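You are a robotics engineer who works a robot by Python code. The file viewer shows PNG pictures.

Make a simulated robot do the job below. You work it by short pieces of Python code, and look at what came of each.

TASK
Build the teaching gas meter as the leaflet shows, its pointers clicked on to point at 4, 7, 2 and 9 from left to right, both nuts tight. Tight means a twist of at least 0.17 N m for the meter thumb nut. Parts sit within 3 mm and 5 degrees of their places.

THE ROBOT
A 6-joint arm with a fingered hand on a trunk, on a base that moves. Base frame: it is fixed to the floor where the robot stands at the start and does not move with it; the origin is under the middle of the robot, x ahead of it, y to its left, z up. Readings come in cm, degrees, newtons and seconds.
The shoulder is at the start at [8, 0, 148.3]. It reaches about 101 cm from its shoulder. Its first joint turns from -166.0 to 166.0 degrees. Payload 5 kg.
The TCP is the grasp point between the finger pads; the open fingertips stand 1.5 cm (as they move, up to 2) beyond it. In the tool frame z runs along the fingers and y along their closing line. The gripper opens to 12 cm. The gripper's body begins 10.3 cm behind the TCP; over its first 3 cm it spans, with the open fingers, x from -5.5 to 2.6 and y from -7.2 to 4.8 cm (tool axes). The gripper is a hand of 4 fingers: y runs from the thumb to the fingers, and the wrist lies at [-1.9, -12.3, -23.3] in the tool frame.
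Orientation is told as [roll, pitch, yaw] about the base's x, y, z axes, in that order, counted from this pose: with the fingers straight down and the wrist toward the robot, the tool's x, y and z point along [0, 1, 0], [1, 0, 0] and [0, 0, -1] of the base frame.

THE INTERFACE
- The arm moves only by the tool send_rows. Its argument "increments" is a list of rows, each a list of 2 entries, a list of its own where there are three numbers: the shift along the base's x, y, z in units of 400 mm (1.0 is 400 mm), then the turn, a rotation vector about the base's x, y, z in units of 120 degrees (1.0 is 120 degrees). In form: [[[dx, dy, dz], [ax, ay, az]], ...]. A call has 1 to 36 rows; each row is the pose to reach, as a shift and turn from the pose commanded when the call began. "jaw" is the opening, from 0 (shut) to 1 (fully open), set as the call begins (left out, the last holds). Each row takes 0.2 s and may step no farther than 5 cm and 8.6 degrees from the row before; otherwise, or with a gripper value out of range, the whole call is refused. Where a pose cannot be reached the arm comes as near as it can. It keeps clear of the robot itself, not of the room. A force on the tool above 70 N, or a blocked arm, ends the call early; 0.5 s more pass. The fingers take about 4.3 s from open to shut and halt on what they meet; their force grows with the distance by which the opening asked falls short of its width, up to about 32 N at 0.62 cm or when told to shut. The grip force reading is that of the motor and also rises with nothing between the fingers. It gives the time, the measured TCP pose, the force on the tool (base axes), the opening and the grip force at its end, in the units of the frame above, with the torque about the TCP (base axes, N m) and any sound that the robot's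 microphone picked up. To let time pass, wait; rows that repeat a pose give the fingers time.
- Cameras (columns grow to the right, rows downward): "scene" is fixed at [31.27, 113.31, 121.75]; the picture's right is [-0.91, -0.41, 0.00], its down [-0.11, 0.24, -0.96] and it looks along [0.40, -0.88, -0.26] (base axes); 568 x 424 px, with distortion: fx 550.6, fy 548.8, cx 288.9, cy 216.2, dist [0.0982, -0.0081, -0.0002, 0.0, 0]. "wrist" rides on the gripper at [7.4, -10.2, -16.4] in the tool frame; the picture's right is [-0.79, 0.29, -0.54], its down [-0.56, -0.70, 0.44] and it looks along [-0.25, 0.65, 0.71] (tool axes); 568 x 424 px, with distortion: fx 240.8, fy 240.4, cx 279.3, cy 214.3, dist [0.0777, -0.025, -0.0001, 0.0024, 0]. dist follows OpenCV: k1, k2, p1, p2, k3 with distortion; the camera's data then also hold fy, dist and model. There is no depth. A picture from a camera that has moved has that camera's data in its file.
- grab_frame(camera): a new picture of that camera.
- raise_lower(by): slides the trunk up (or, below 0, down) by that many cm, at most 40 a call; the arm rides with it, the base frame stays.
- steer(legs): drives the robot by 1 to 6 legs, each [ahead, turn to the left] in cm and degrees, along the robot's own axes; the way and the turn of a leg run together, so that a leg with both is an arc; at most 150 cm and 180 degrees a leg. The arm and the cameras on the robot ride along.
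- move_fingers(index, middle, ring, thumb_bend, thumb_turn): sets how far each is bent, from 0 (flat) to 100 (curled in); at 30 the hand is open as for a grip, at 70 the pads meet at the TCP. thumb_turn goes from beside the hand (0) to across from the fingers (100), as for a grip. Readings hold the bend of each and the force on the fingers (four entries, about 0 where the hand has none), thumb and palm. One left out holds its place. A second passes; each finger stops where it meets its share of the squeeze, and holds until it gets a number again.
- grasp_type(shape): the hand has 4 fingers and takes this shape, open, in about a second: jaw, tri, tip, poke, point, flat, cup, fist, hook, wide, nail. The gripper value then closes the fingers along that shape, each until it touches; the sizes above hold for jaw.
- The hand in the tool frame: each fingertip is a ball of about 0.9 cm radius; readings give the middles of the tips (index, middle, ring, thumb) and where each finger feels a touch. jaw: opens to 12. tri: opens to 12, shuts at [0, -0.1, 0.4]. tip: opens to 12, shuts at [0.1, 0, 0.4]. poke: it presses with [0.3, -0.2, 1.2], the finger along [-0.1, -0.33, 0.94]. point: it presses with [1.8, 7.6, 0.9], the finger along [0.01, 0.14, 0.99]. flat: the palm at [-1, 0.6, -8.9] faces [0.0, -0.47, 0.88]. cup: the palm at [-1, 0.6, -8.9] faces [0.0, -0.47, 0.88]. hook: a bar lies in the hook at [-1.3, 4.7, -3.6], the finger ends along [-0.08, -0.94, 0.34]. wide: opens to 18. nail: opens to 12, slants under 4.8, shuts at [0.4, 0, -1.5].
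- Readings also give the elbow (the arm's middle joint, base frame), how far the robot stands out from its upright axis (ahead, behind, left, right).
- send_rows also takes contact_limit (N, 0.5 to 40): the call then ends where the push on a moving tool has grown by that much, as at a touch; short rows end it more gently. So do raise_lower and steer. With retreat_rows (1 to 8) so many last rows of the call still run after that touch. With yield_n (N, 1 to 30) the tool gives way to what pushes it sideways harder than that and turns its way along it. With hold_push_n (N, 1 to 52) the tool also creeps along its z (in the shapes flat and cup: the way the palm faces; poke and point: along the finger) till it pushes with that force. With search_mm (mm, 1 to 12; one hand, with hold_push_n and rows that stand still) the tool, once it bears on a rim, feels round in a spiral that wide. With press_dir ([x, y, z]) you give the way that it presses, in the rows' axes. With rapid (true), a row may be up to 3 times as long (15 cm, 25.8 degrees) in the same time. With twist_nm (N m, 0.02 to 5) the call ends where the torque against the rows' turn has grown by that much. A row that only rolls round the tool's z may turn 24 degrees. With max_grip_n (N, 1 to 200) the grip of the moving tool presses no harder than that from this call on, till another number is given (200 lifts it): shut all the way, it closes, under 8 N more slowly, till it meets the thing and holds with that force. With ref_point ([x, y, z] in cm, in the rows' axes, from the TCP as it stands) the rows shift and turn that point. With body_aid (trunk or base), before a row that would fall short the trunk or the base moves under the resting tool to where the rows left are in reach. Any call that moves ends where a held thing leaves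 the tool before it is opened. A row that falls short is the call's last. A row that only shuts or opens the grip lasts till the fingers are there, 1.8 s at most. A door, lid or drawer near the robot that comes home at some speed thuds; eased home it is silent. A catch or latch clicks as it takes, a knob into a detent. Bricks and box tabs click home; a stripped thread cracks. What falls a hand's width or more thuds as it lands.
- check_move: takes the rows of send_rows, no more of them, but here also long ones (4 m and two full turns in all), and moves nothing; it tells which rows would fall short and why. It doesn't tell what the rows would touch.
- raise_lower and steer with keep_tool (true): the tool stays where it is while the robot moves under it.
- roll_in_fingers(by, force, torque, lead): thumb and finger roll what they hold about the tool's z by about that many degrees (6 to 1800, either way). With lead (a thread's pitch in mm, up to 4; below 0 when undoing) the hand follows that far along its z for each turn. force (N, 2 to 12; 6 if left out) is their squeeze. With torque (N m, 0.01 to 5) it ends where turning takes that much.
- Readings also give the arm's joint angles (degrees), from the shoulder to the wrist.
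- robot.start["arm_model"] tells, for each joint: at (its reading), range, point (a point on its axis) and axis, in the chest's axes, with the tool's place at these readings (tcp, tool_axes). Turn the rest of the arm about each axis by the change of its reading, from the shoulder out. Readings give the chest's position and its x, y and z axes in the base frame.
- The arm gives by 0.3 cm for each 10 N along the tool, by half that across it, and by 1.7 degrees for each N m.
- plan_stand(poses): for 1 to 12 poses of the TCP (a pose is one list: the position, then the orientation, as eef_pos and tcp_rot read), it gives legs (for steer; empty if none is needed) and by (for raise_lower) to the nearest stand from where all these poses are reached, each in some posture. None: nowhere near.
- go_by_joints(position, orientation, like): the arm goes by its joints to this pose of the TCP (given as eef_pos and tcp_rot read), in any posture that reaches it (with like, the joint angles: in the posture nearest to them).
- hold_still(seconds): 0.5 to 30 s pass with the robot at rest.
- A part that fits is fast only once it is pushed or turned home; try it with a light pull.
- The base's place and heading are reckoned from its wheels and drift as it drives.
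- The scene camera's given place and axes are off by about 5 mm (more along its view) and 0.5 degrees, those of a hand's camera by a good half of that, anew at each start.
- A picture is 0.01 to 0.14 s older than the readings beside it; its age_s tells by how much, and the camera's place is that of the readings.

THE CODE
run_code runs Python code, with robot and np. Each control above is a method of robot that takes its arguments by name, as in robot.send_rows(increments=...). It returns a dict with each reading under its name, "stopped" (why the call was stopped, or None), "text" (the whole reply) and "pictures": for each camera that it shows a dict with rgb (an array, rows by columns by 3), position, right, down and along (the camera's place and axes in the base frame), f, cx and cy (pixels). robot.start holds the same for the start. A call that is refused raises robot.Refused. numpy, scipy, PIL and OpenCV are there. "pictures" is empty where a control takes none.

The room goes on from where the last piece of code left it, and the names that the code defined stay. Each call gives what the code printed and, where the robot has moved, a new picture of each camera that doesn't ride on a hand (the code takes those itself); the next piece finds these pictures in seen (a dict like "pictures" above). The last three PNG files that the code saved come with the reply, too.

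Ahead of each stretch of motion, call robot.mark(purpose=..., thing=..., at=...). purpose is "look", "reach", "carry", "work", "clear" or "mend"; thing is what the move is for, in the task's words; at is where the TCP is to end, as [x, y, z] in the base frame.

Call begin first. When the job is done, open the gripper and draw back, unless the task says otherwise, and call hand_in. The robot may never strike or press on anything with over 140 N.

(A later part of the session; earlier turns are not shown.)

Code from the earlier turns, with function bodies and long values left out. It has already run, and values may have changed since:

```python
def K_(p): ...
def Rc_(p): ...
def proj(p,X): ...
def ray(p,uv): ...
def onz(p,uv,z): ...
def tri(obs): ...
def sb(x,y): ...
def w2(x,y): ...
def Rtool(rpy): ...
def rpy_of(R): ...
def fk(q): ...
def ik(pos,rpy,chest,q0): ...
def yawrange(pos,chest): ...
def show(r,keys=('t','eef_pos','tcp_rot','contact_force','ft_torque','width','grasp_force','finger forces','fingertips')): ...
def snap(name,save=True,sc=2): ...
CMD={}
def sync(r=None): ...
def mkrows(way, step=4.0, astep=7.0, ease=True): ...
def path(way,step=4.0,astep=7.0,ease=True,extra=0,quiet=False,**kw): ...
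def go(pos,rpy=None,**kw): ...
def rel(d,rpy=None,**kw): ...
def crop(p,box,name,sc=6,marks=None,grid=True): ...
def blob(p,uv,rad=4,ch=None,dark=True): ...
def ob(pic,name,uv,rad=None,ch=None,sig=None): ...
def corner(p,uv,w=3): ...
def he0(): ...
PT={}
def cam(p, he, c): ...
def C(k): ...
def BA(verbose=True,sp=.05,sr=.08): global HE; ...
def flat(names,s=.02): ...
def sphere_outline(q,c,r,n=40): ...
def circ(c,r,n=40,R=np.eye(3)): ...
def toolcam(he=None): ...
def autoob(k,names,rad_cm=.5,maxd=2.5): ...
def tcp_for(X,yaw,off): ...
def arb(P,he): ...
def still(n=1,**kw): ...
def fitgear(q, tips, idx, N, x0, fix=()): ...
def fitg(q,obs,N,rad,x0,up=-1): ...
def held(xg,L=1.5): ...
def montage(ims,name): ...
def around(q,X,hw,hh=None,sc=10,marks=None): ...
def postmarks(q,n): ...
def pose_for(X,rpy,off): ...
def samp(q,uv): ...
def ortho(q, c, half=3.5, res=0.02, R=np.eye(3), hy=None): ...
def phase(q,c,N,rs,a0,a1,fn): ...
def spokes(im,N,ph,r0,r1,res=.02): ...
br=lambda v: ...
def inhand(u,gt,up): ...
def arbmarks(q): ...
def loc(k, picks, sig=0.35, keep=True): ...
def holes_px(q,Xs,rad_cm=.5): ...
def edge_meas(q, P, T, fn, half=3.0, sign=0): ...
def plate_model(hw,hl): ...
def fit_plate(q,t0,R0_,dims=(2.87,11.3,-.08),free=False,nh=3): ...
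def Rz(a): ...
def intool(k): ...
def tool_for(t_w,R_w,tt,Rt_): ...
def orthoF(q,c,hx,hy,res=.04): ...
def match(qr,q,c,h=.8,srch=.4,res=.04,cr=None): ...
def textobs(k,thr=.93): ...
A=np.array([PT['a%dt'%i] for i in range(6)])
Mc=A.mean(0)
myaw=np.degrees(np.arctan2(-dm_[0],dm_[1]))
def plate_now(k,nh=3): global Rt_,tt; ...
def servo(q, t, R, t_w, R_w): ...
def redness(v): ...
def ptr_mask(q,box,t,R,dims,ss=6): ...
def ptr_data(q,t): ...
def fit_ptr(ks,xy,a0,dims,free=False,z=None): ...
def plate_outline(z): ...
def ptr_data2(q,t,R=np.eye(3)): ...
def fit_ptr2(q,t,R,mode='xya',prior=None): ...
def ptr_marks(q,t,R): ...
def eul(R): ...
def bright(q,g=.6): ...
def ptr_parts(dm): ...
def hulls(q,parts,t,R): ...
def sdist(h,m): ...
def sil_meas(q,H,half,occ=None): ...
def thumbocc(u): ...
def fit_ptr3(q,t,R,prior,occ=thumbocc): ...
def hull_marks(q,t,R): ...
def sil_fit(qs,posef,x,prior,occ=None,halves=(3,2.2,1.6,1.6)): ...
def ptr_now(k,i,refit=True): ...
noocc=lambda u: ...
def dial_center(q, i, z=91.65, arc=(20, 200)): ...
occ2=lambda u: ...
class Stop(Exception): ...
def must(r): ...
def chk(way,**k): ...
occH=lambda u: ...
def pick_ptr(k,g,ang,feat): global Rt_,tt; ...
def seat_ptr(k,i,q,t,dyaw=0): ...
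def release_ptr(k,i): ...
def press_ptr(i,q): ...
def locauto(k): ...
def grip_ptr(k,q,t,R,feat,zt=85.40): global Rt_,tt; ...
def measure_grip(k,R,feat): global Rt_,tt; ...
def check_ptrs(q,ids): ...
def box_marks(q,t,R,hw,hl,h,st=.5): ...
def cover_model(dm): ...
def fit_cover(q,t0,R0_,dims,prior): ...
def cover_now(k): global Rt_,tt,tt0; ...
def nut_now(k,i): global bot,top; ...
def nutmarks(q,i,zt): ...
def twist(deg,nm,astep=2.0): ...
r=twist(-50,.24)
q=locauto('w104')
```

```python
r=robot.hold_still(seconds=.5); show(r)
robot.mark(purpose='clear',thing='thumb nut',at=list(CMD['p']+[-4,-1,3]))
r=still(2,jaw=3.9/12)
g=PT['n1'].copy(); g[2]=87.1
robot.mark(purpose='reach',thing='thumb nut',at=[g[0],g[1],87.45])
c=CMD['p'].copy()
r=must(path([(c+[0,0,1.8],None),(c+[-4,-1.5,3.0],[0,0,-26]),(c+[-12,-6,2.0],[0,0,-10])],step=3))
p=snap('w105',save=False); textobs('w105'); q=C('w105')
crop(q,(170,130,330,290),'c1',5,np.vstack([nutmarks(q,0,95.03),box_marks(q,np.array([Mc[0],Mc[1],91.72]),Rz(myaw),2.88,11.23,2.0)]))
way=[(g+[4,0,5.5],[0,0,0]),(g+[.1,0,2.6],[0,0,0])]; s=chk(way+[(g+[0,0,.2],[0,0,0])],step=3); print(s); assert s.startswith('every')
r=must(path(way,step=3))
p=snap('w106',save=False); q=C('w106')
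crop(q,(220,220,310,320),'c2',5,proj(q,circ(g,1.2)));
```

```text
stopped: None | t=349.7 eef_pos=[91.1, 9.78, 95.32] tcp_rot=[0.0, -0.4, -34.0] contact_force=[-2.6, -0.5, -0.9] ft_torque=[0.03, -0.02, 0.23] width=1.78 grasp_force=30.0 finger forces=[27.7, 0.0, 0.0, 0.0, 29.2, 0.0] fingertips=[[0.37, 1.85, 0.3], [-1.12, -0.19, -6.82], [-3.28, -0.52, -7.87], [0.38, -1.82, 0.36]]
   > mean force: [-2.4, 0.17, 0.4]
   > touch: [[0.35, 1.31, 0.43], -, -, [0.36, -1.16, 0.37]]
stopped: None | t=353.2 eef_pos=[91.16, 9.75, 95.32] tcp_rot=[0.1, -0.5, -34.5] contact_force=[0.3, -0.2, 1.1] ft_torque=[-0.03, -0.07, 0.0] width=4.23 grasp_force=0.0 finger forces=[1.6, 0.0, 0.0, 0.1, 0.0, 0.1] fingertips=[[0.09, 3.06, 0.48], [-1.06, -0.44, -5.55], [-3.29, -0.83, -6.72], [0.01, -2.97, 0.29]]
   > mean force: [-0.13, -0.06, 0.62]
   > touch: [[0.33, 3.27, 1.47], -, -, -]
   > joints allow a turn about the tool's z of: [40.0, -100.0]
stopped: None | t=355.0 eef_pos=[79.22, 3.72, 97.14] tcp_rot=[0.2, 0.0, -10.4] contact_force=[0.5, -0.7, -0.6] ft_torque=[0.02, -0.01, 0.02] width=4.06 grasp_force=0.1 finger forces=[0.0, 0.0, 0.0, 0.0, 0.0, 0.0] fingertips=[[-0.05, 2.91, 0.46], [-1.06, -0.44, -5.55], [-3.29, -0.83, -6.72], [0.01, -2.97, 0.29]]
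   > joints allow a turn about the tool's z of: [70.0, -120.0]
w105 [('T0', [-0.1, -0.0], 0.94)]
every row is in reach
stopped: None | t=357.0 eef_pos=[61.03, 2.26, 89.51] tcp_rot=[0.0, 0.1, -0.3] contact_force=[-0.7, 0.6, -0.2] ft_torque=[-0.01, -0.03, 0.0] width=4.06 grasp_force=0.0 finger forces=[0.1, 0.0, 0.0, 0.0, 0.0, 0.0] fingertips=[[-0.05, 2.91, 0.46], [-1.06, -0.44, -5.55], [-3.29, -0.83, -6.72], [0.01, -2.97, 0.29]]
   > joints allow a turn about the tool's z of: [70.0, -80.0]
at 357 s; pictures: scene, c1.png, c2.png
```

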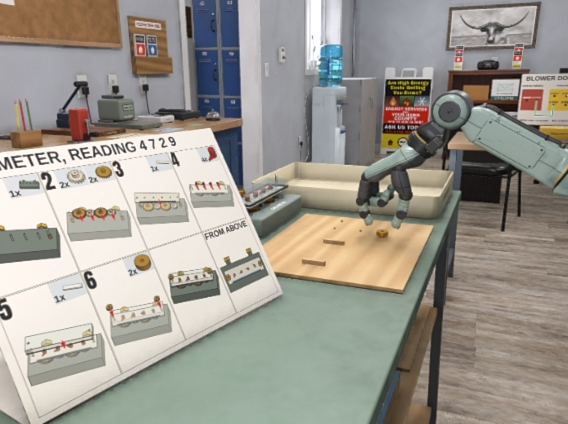

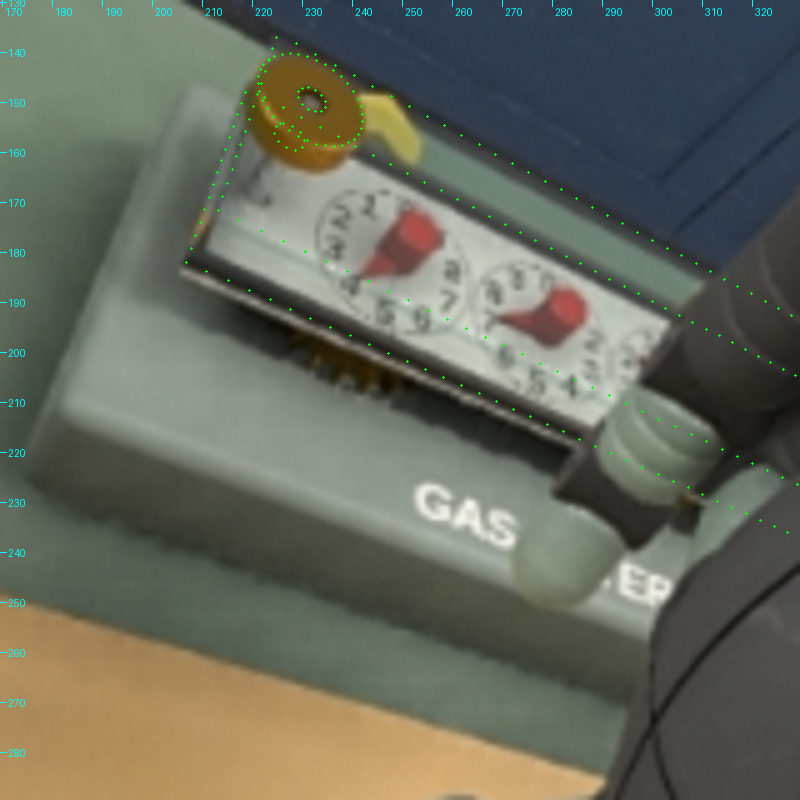

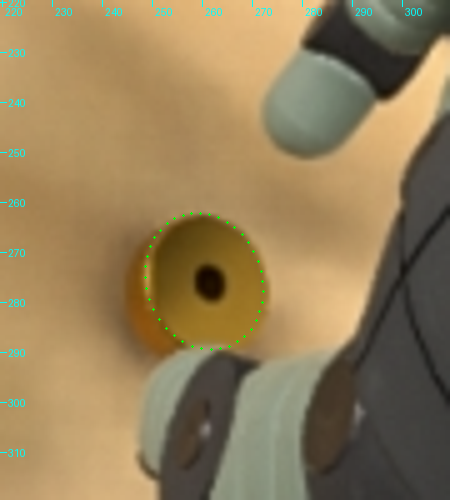

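```python
u=blob(q,(261.3,276),6); g=onz(q,u,87.07)[0]; OFFT=np.array([.03,-.08,.4]); e=g-(q['tp']+q['tR']@OFFT); print(g,e)
c=CMD['p'].copy()
r=path([(c+[e[0],e[1],-.8],None),(c+[e[0],e[1],e[2]-.4],None)],step=.3,ease=False,contact_limit=2.5)
assert r['eef_pos'][2]<87.65
r=still(4,jaw=0,max_grip_n=10,hold_push_n=3)
assert min(r['finger forces'][0],r['finger forces'][4])>6
p=snap('w107',save=False); q=C('w107'); u0=blob(q,(272.5,268),6); G=onz(q,u0,87.07)[0]; gt=q['tR'].T@(G-q['tp']); up=q['tR'].T@[0,0,1]; print(u0,gt)
robot.mark(purpose='carry',thing='thumb nut',at=[92.3,-10.6,95.7])
r=rel([0,0,2.4],step=.6,ease=False)
p=snap('w108',save=False); print(blob(p,u0,6))
montage([crop(q,(240,235,300,305),None,5),crop(p,(240,235,300,305),None,5)],'c1')
```

```text
[61.03   2.002 87.07 ] [ 0.019 -0.194 -2.104]
stopped: stopped in row 9: the force on the tool changed by as much as was asked; the commanded pose now lies on the row's line, as far along as the tool got | t=359.5 eef_pos=[61.21, 1.89, 87.48] tcp_rot=[0.0, 0.1, -0.4] contact_force=[0.2, -0.1, 2.0] ft_torque=[-0.02, -0.03, -0.02] width=4.05 grasp_force=0.0 finger forces=[0.6, 0.0, 0.1, 0.1, 0.0, 0.1] fingertips=[[0.03, 2.8, 0.45], [-1.06, -0.44, -5.55], [-3.29, -0.83, -6.72], [0.01, -2.97, 0.29]]
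   > touch: [[0.43, 3.11, 1.62], -, -, -]
   > joints allow a turn about the tool's z of: [80.0, -90.0]
   > stopped in row 9: the force on the tool changed by as much as was asked; the commanded pose now lies on the row's line, as far along as the tool got
stopped: None | t=362.1 eef_pos=[61.23, 1.87, 87.5] tcp_rot=[0.0, 0.0, -0.4] contact_force=[1.1, 0.3, 3.1] ft_torque=[0.02, -0.07, 0.04] width=1.95 grasp_force=9.9 finger forces=[12.8, 0.0, 0.0, 0.0, 9.5, 0.0] fingertips=[[0.13, 1.75, 0.48], [-1.16, -0.28, -6.9], [-3.33, -0.63, -7.69], [-0.01, -1.96, 0.31]]
   > mean force: [1.64, 0.81, 3.02]
   > touch: [[0.23, 1.41, 0.84], -, -, [0.13, -1.29, 0.3]]
   > joints allow a turn about the tool's z of: [80.0, -90.0]
[270.818 267.186] [ 0.196 -0.065  0.348]
stopped: None | t=363.3 eef_pos=[61.05, 1.99, 89.79] tcp_rot=[0.0, 0.2, -0.4] contact_force=[-0.5, 0.4, -0.4] ft_torque=[-0.01, 0.03, 0.04] width=1.95 grasp_force=9.8 finger forces=[9.5, 0.0, 0.0, 0.0, 9.7, 0.0] fingertips=[[0.13, 1.75, 0.48], [-1.16, -0.28, -6.9], [-3.33, -0.63, -7.69], [-0.01, -1.96, 0.31]]
   > touch: [[0.07, 1.06, 0.53], -, -, [0.08, -1.37, 0.25]]
   > joints allow a turn about the tool's z of: [70.0, -80.0]
[270.997 267.127]
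at 363 s; pictures: scene, c1.png
```

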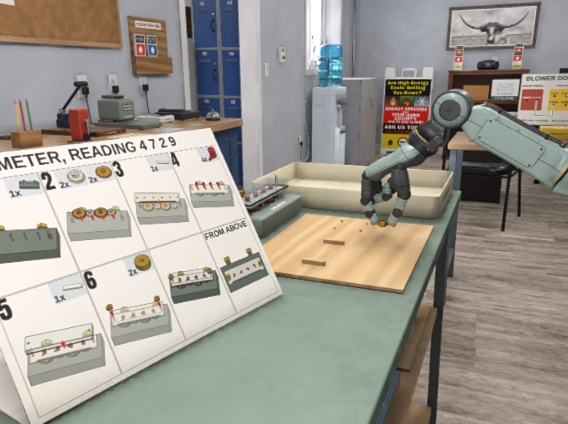

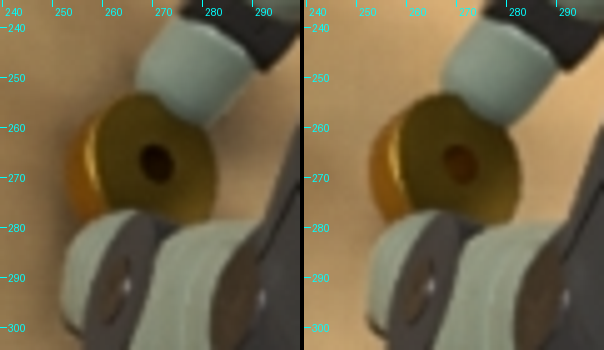

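```python
top=inhand(blob(p,u0,6),np.array([gt[0],gt[1],.31]),up); bot=top-1.2*up; print(top,bot)
rp=[0,0,8]; tg=pose_for(A[5]+[0,0,.55],rp,bot); sync(); c=CMD['p'].copy()
way=[(c+[3,-1,4],None),([82,-7.5,98.3],rp),(tg+[-1.2,.4,1.6],rp),(tg,rp)]; s=chk(way,step=2.4); print(s); assert s.startswith('every')
r=must(path(way,step=2.4))
q,e=nut_now('w109',5)
```

```text
[ 0.199 -0.074  0.31 ] [ 0.201 -0.073  1.51 ]
every row is in reach
stopped: None | t=367.1 eef_pos=[92.44, -10.94, 96.75] tcp_rot=[0.0, -0.1, 7.8] contact_force=[-0.4, 0.3, -1.0] ft_torque=[0.02, 0.0, 0.01] width=1.95 grasp_force=10.0 finger forces=[9.5, 0.0, 0.0, 0.1, 9.5, 0.0] fingertips=[[0.13, 1.75, 0.48], [-1.16, -0.28, -6.9], [-3.33, -0.63, -7.69], [-0.01, -1.96, 0.31]]
   > touch: [[0.16, 1.1, 0.53], -, -, [0.12, -1.31, 0.28]]
   > joints allow a turn about the tool's z of: [90.0, -40.0]
w109 [('T0', [-0.2, 0.8], 0.98), ('T1', [-0.4, 0.7], 0.97), ('T2', [-0.5, 0.6], 0.98), ('T3', [-0.6, 0.5], 0.99)]
w109 [ 0.055 -0.004  0.061  0.028 -0.001 -0.044] [-0.1 -0.1  0.1 -0.   0.   0.  -0.   0.1]
[270.876 267.152] to post [-0.188  0.128 -0.44 ]
at 367 s; pictures: scene, c1.png
```

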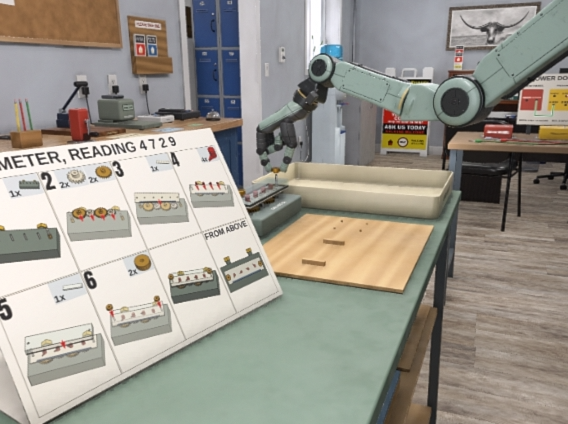

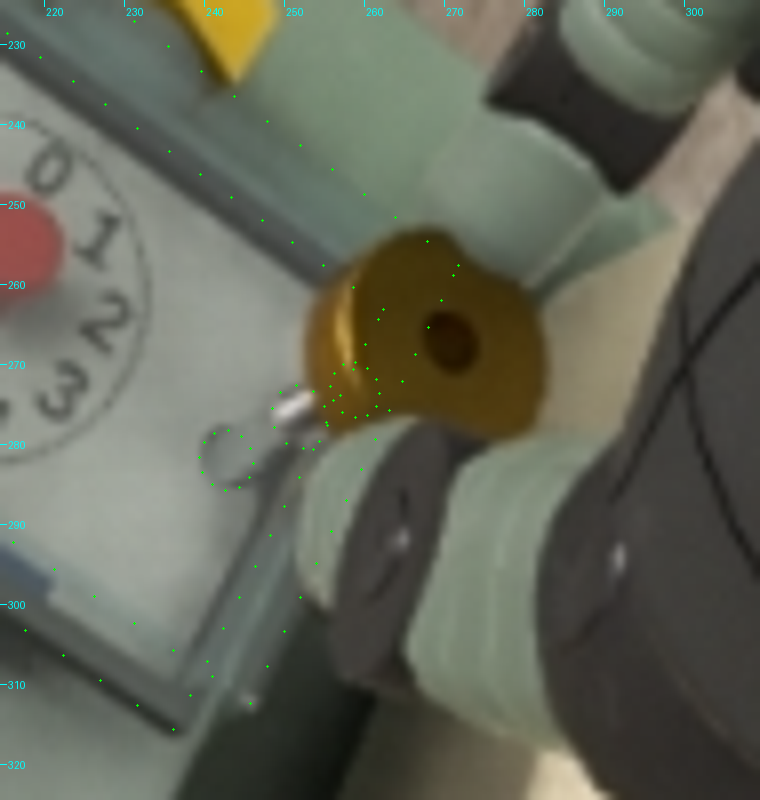

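```python
r=must(rel([e[0]*.85,e[1]*.85,-.25],ease=False))
q,e=nut_now('w110',5)
c=CMD['p'].copy()
r=path([(c+[e[0],e[1],-.03],None),(c+[e[0],e[1],e[2]-.9],None)],step=.12,ease=False,contact_limit=3.8)
p=snap('w111',save=False); textobs('w111'); q=locauto('w111'); print(q['tp']+q['tR']@bot-A[5])
montage([crop(q,(225,225,310,315),None,6,nutmarks(q,5,95.43)),crop(robot.grab_frame(camera='scene')['pictures']['scene'],(250,150,305,200),None,10)],'c1')
```

```text
stopped: None | t=367.8 eef_pos=[92.42, -10.85, 96.45] tcp_rot=[-0.2, -0.3, 7.8] contact_force=[-0.3, 0.1, 0.9] ft_torque=[-0.03, -0.02, -0.01] width=1.95 grasp_force=9.7 finger forces=[9.5, 0.0, 0.0, 0.1, 9.5, 0.1] fingertips=[[0.13, 1.75, 0.48], [-1.16, -0.28, -6.9], [-3.33, -0.63, -7.69], [-0.01, -1.96, 0.31]]
   > touch: [[0.14, 1.08, 0.47], -, -, [0.08, -1.27, 0.31]]
   > joints allow a turn about the tool's z of: [90.0, -40.0]
w110 [('T0', [1.2, 0.4], 0.98), ('T1', [0.8, 0.2], 0.98), ('T2', [0.6, 0.1], 0.98), ('T3', [0.3, -0.0], 0.98)]
w110 [-0.012  0.024  0.078  0.033  0.013  0.002] [-0.1 -0.1  0.1  0.   0.   0.   0.   0.1]
[270.897 267.121] to post [ 0.008  0.012 -0.196]
stopped: stopped in row 9: the force on the tool changed by as much as was asked; the commanded pose now lies on the row's line, as far along as the tool got | t=370.1 eef_pos=[92.34, -10.77, 95.76] tcp_rot=[-0.2, -0.3, 7.8] contact_force=[1.0, -0.6, -0.5] ft_torque=[0.01, -0.04, -0.02] width=1.94 grasp_force=10.1 finger forces=[9.7, 0.0, 0.1, 0.0, 9.0, 0.0] fingertips=[[0.13, 1.75, 0.48], [-1.16, -0.28, -6.9], [-3.33, -0.63, -7.69], [0.14, -2.04, 0.32]]
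   > touch: [[0.07, 1.23, 0.5], -, -, [0.08, -1.17, 0.34]]
   > joints allow a turn about the tool's z of: [90.0, -40.0]
   > stopped in row 9: the force on the tool changed by as much as was asked; the commanded pose now lies on the row's line, as far along as the tool got
w111 [('T0', [-1.3, -0.1], 0.99), ('T1', [-1.3, -0.1], 0.99), ('T2', [-1.4, -0.0], 0.98), ('T3', [-1.5, -0.0], 0.98)]
w111 [ 0.064 -0.072  0.027 -0.004 -0.006  0.003] [-0. -0.  0.  0.  0. -0.  0.  0.]
[-0.005 -0.005 -0.571]
at 370 s; pictures: scene, c1.png
```

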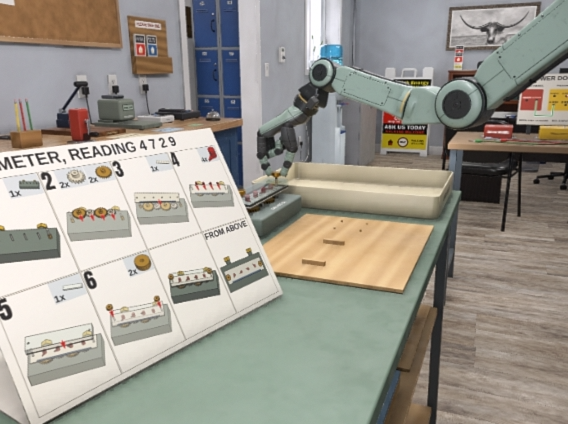

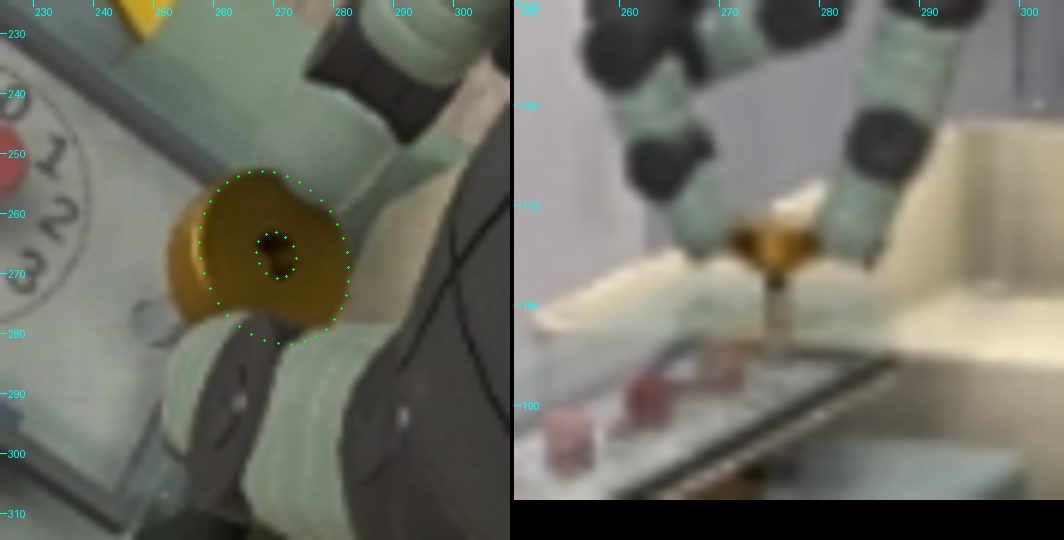

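```python
robot.mark(purpose='work',thing='thumb nut',at=[92.35,-10.75,95.3])
r=robot.roll_in_fingers(by=1600,force=6,torque=.08,lead=1.0); show(r); sync(r)
p=snap('w112',save=False); textobs('w112'); q=locauto('w112'); print(q['tp'])
montage([crop(q,(225,225,310,315),None,6,nutmarks(q,5,95.05)),crop(robot.grab_frame(camera='scene')['pictures']['scene'],(250,150,305,200),None,10)],'c1')
```

```text
stopped: the twist at the wrist rose to the torque asked for | t=434.4 eef_pos=[92.46, -10.86, 95.18] tcp_rot=[0.4, -0.5, -15.9] contact_force=[0.0, 0.9, -0.2] ft_torque=[0.03, 0.01, 0.03] width=3.14 grasp_force=0.1 finger forces=[0.0, 0.1, 0.0, 0.1, 1.1, 0.1] fingertips=[[0.09, 1.96, 0.51], [-1.1, -0.21, -6.84], [-3.34, -0.48, -7.77], [-0.18, -2.66, 0.3]]
   > mean force: [-0.25, -0.73, 0.99]
   > touch: [-, -, -, [0.22, -3.01, 1.49]]
   > fingers rolled: 1146.0
   > strokes: 28
   > stopped: the twist at the wrist rose to the torque asked for
w112 [('T1', [-1.5, 0.5], 0.98), ('T2', [-1.6, 0.5], 0.99), ('T3', [-1.5, 0.5], 0.99)]
w112 [ 0.057 -0.064  0.054  0.005 -0.001 -0.027] [-0.1 -0.1  0.   0.   0.1  0.1]
[ 92.467 -10.929  95.31 ]
at 434 s; pictures: scene, c1.png
```

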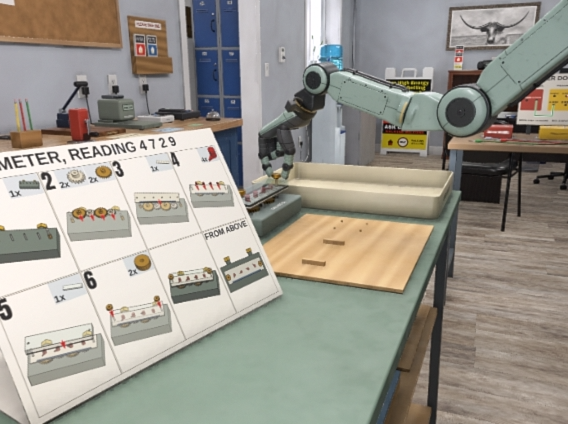

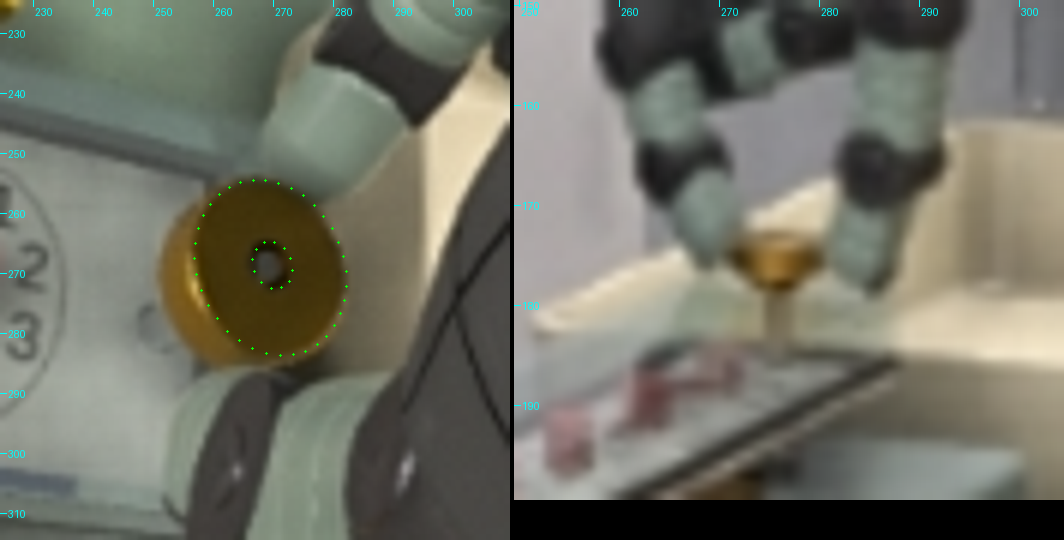

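```python
ct=q['tR'].T@(np.array([A[5][0],A[5][1],95.05])-q['tp']); e=q['tR']@(ct-[.05,-.05,ct[2]]); print(ct,e)
r=rel([e[0],e[1],.03],ease=False)
r=still(3,jaw=0,max_grip_n=30)
assert min(r['finger forces'][0],r['finger forces'][4])>20
r=twist(-56,.24)
r=robot.hold_still(seconds=.5); show(r)
```

```text
[ 0.249 -0.279  0.26 ] [-0.165  0.255 -0.   ]
stopped: None | t=435.1 eef_pos=[92.3, -10.69, 95.29] tcp_rot=[0.4, -0.5, -16.0] contact_force=[0.5, 0.5, 0.8] ft_torque=[-0.05, -0.03, -0.06] width=2.88 grasp_force=0.0 finger forces=[0.4, 0.0, 0.0, 0.0, 0.0, 0.0] fingertips=[[0.17, 2.21, 0.54], [-1.1, -0.21, -6.84], [-3.34, -0.48, -7.77], [-0.18, -2.66, 0.3]]
   > touch: [[0.52, 2.32, 1.62], -, -, -]
   > joints allow a turn about the tool's z of: [70.0, -60.0]
stopped: None | t=436.8 eef_pos=[92.42, -10.68, 95.35] tcp_rot=[0.4, -0.6, -16.1] contact_force=[1.5, -1.4, 1.2] ft_torque=[0.0, -0.07, -0.08] width=1.71 grasp_force=30.0 finger forces=[29.6, 0.0, 0.1, 0.0, 27.1, 0.0] fingertips=[[0.24, 1.61, 0.5], [-1.07, -0.45, -6.74], [-3.31, -0.71, -7.61], [0.01, -2.01, 0.31]]
   > mean force: [1.02, -0.66, 1.08]
   > touch: [[0.21, 1.09, 0.55], -, -, [0.07, -1.36, 0.35]]
   > joints allow a turn about the tool's z of: [70.0, -60.0]
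stopped: stopped in row 11: the torque grew by the amount asked; the commanded pose is now the measured one | t=439.7 eef_pos=[92.46, -10.36, 95.31] tcp_rot=[0.6, -0.8, -34.6] contact_force=[1.1, -0.3, 0.7] ft_torque=[0.01, -0.03, 0.23] width=1.55 grasp_force=30.2 finger forces=[33.0, 0.1, 0.1, 0.1, 30.7, 0.0] fingertips=[[0.24, 1.61, 0.5], [-1.2, -0.39, -6.93], [-3.31, -0.5, -7.8], [-0.47, -1.98, 0.3]]
   > touch: [[0.13, 1.07, 0.5], -, -, [-0.32, -1.22, 0.28]]
   > joints allow a turn about the tool's z of: [50.0, -80.0]
   > stopped in row 11: the torque grew by the amount asked; the commanded pose is now the measured one
stopped: None | t=440.2 eef_pos=[92.44, -10.39, 95.32] tcp_rot=[0.6, -0.8, -34.6] contact_force=[-0.2, -1.2, 1.0] ft_torque=[0.01, -0.07, 0.23] width=1.55 grasp_force=30.3 finger forces=[30.8, 0.1, 0.0, 0.0, 30.2, 0.0] fingertips=[[0.24, 1.61, 0.5], [-1.2, -0.39, -6.93], [-3.31, -0.5, -7.8], [-0.41, -2.02, 0.36]]
   > mean force: [1.2, -0.78, 0.91]
   > touch: [[0.09, 1.1, 0.49], -, -, [-0.34, -1.34, 0.32]]
at 440 s; pictures: scene
```

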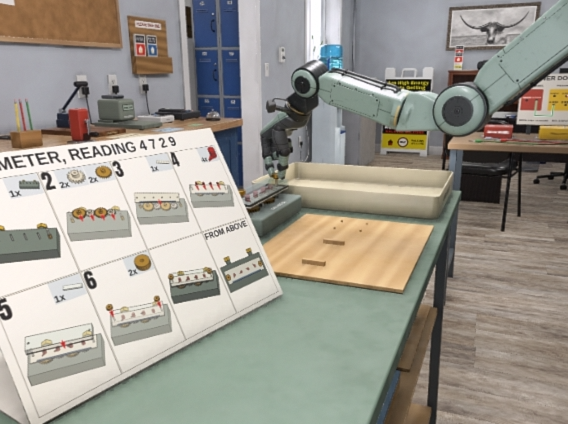

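```python
r=twist(-4,.06,astep=1.0)
robot.mark(purpose='clear',thing='thumb nut',at=[62,-12,100])
r=still(2,jaw=4.2/12)
c=CMD['p'].copy()
r=must(path([(c+[0,0,1.8],None),(c+[-4,0,3.4],[0,0,-27]),([79,-10,99],[0,0,-8])],step=3))
p=snap('w113',save=False); textobs('w113'); q=locauto('w113')
m=np.vstack([nutmarks(q,0,95.03),nutmarks(q,5,95.03),box_marks(q,np.array([Mc[0],Mc[1],91.72]),Rz(myaw),2.88,11.23,2.1,st=1),check_ptrs(q,[1,2,3,4])])
crop(q,(95,75,315,265),'c1',6,m);
```

```text
stopped: stopped in row 4: the torque grew by the amount asked; the commanded pose is now the measured one | t=441.3 eef_pos=[92.42, -10.73, 95.32] tcp_rot=[0.8, -1.2, -35.9] contact_force=[-1.8, -2.9, 0.9] ft_torque=[0.0, -0.05, 0.3] width=1.55 grasp_force=30.2 finger forces=[30.7, 0.0, 0.0, 0.0, 31.4, 0.0] fingertips=[[0.3, 1.6, 0.52], [-1.2, -0.39, -6.93], [-3.31, -0.5, -7.8], [-0.13, -1.91, 0.24]]
   > touch: [[0.21, 1.05, 0.51], -, -, [-0.01, -1.24, 0.41]]
   > joints allow a turn about the tool's z of: [50.0, -90.0]
   > stopped in row 4: the torque grew by the amount asked; the commanded pose is now the measured one
stopped: None | t=443.2 eef_pos=[92.53, -10.55, 95.32] tcp_rot=[0.7, -1.0, -36.4] contact_force=[0.6, 0.4, 0.1] ft_torque=[0.04, 0.02, 0.03] width=4.53 grasp_force=0.1 finger forces=[0.0, 0.0, 0.1, 0.1, 0.9, 0.0] fingertips=[[-0.01, 3.01, 0.51], [-1.05, -0.41, -5.54], [-3.27, -0.78, -6.55], [0.03, -3.14, 0.25]]
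   > mean force: [-0.21, -0.52, 0.67]
   > touch: [-, -, -, [0.52, -3.64, 1.47]]
   > joints allow a turn about the tool's z of: [50.0, -90.0]
stopped: None | t=445.0 eef_pos=[79.17, -9.95, 99.02] tcp_rot=[0.0, 0.0, -8.3] contact_force=[0.2, -1.1, 0.7] ft_torque=[0.0, -0.03, -0.01] width=4.44 grasp_force=0.0 finger forces=[0.0, 0.0, 0.0, 0.1, 0.1, 0.1] fingertips=[[-0.01, 3.01, 0.51], [-1.05, -0.41, -5.54], [-3.27, -0.78, -6.55], [-0.03, -3.06, 0.34]]
   > joints allow a turn about the tool's z of: [80.0, -100.0]
w113 [('T0', [0.9, -0.8], 0.96), ('T1', [0.8, -0.7], 0.96), ('T2', [0.6, -0.8], 0.93), ('T3', [0.5, -0.8], 0.94)]
w113 [-0.106  0.03  -0.014 -0.005  0.026  0.044] [-0.1  0.  -0.1  0.   0.1  0.   0.1 -0. ]
  fit [-0.033  0.028 -0.055 -0.013  0.007  0.894] sd [0.025 0.032 0.044 0.489 0.49  1.296] err 0.09
D 1 [ 0.013 -0.041 -0.8  ] [-0.013  0.007  0.894]
  fit [-0.011  0.001 -0.03  -0.031 -0.008 -1.064] sd [0.016 0.038 0.048 0.497 0.488 1.8  ] err 0.1
D 2 [ 0.004 -0.01  -0.762] [-0.031 -0.008 -1.064]
  fit [ 0.002 -0.002 -0.027 -0.013 -0.033 -0.726] sd [0.017 0.038 0.05  0.499 0.49  2.194] err 0.09
D 3 [ 0.003  0.002 -0.763] [-0.013 -0.033 -0.726]
  fit [ 0.002  0.003 -0.049  0.022 -0.037  1.294] sd [0.027 0.033 0.05  0.497 0.49  2.413] err 0.14
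D 4 [ 0.     0.005 -0.775] [ 0.021 -0.038  1.294]
at 445 s; pictures: scene, c1.png
```

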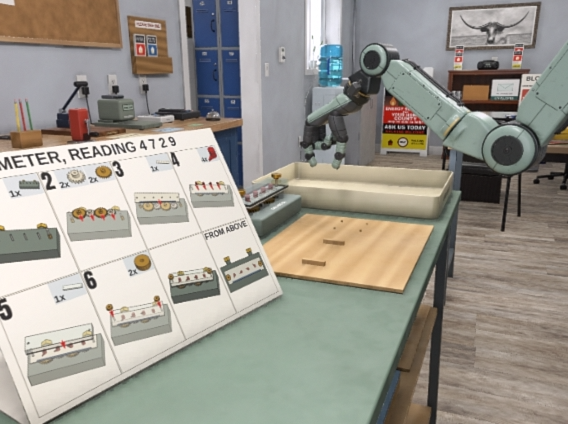

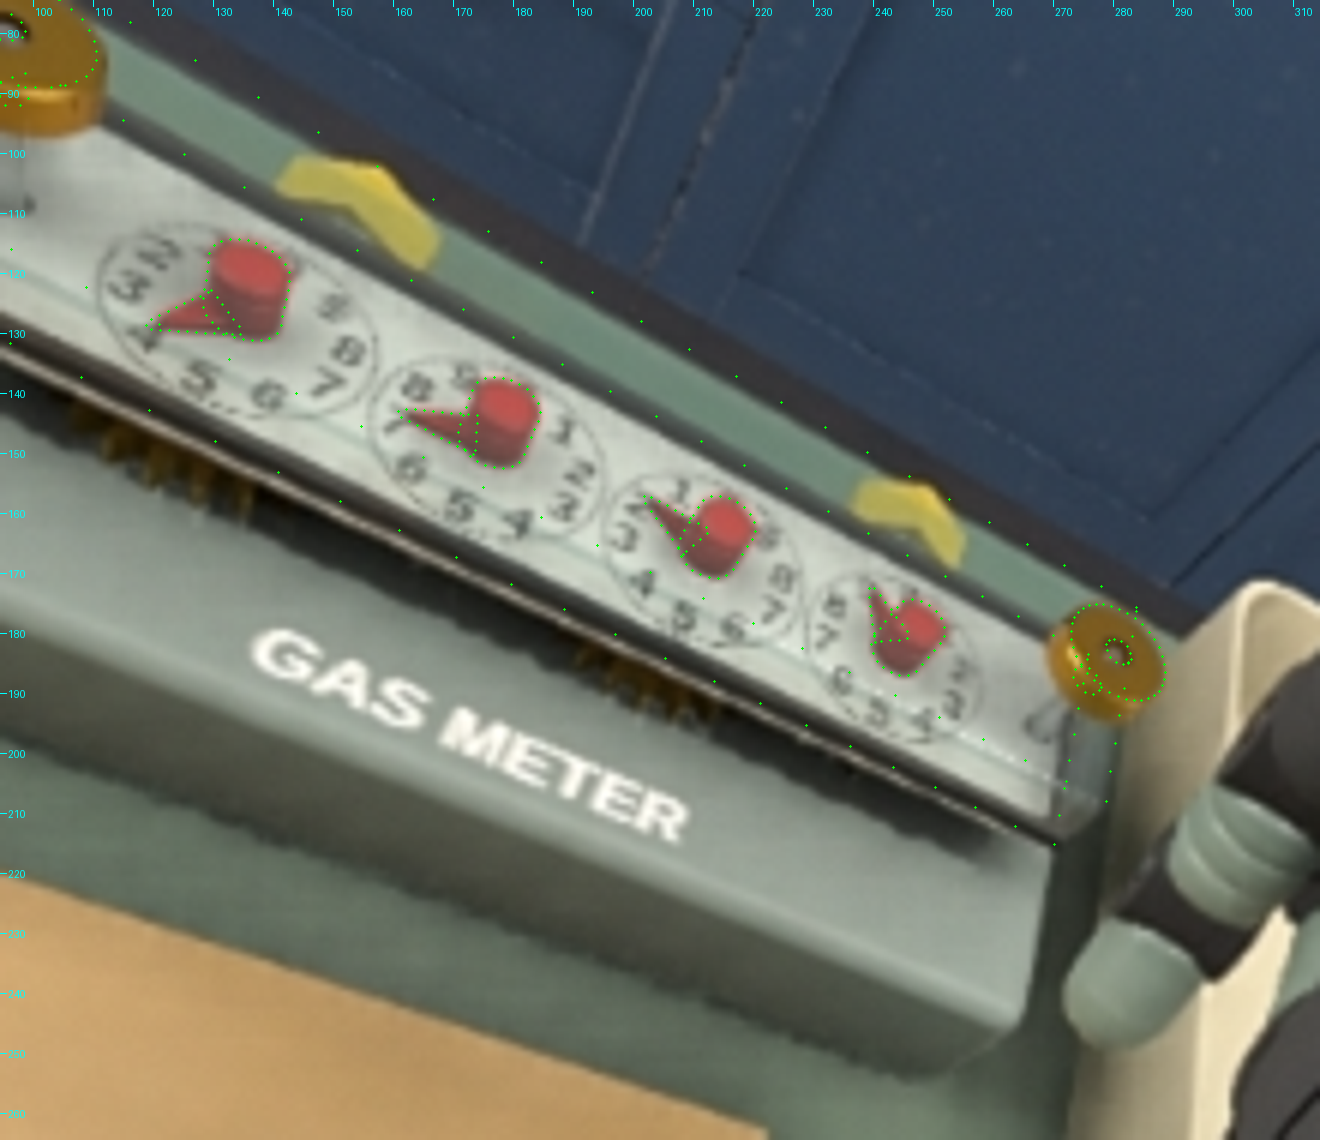

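```python
robot.mark(purpose='clear',thing='gas meter',at=[64,-12,101])
r=go([64,-12,101],[0,0,0],step=2,jaw=1.0)
```

```text
stopped: None | t=447.2 eef_pos=[63.98, -11.7, 100.91] tcp_rot=[0.0, -0.1, -0.4] contact_force=[-0.1, -0.5, -0.3] ft_torque=[0.01, 0.01, 0.01] width=11.93 grasp_force=0.0 finger forces=[0.1, 0.0, 0.1, 0.0, 0.0, 0.1] fingertips=[[0.0, 6.83, 0.33], [-1.24, -0.42, -5.61], [-3.27, -0.78, -6.55], [-0.01, -6.85, 0.15]]
   > joints allow a turn about the tool's z of: [70.0, -40.0]
at 447 s; pictures: scene
```

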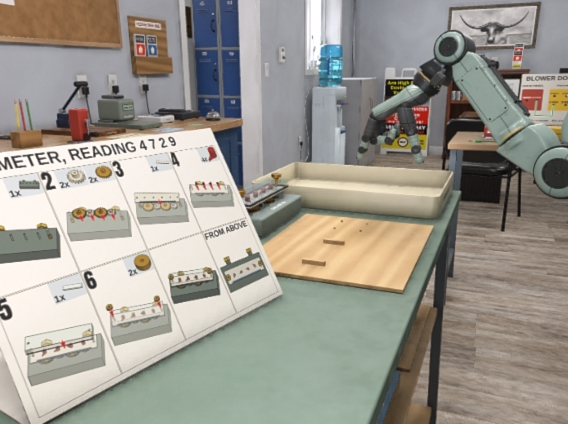

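Request:
hand_in()

```text
Handed in.
```

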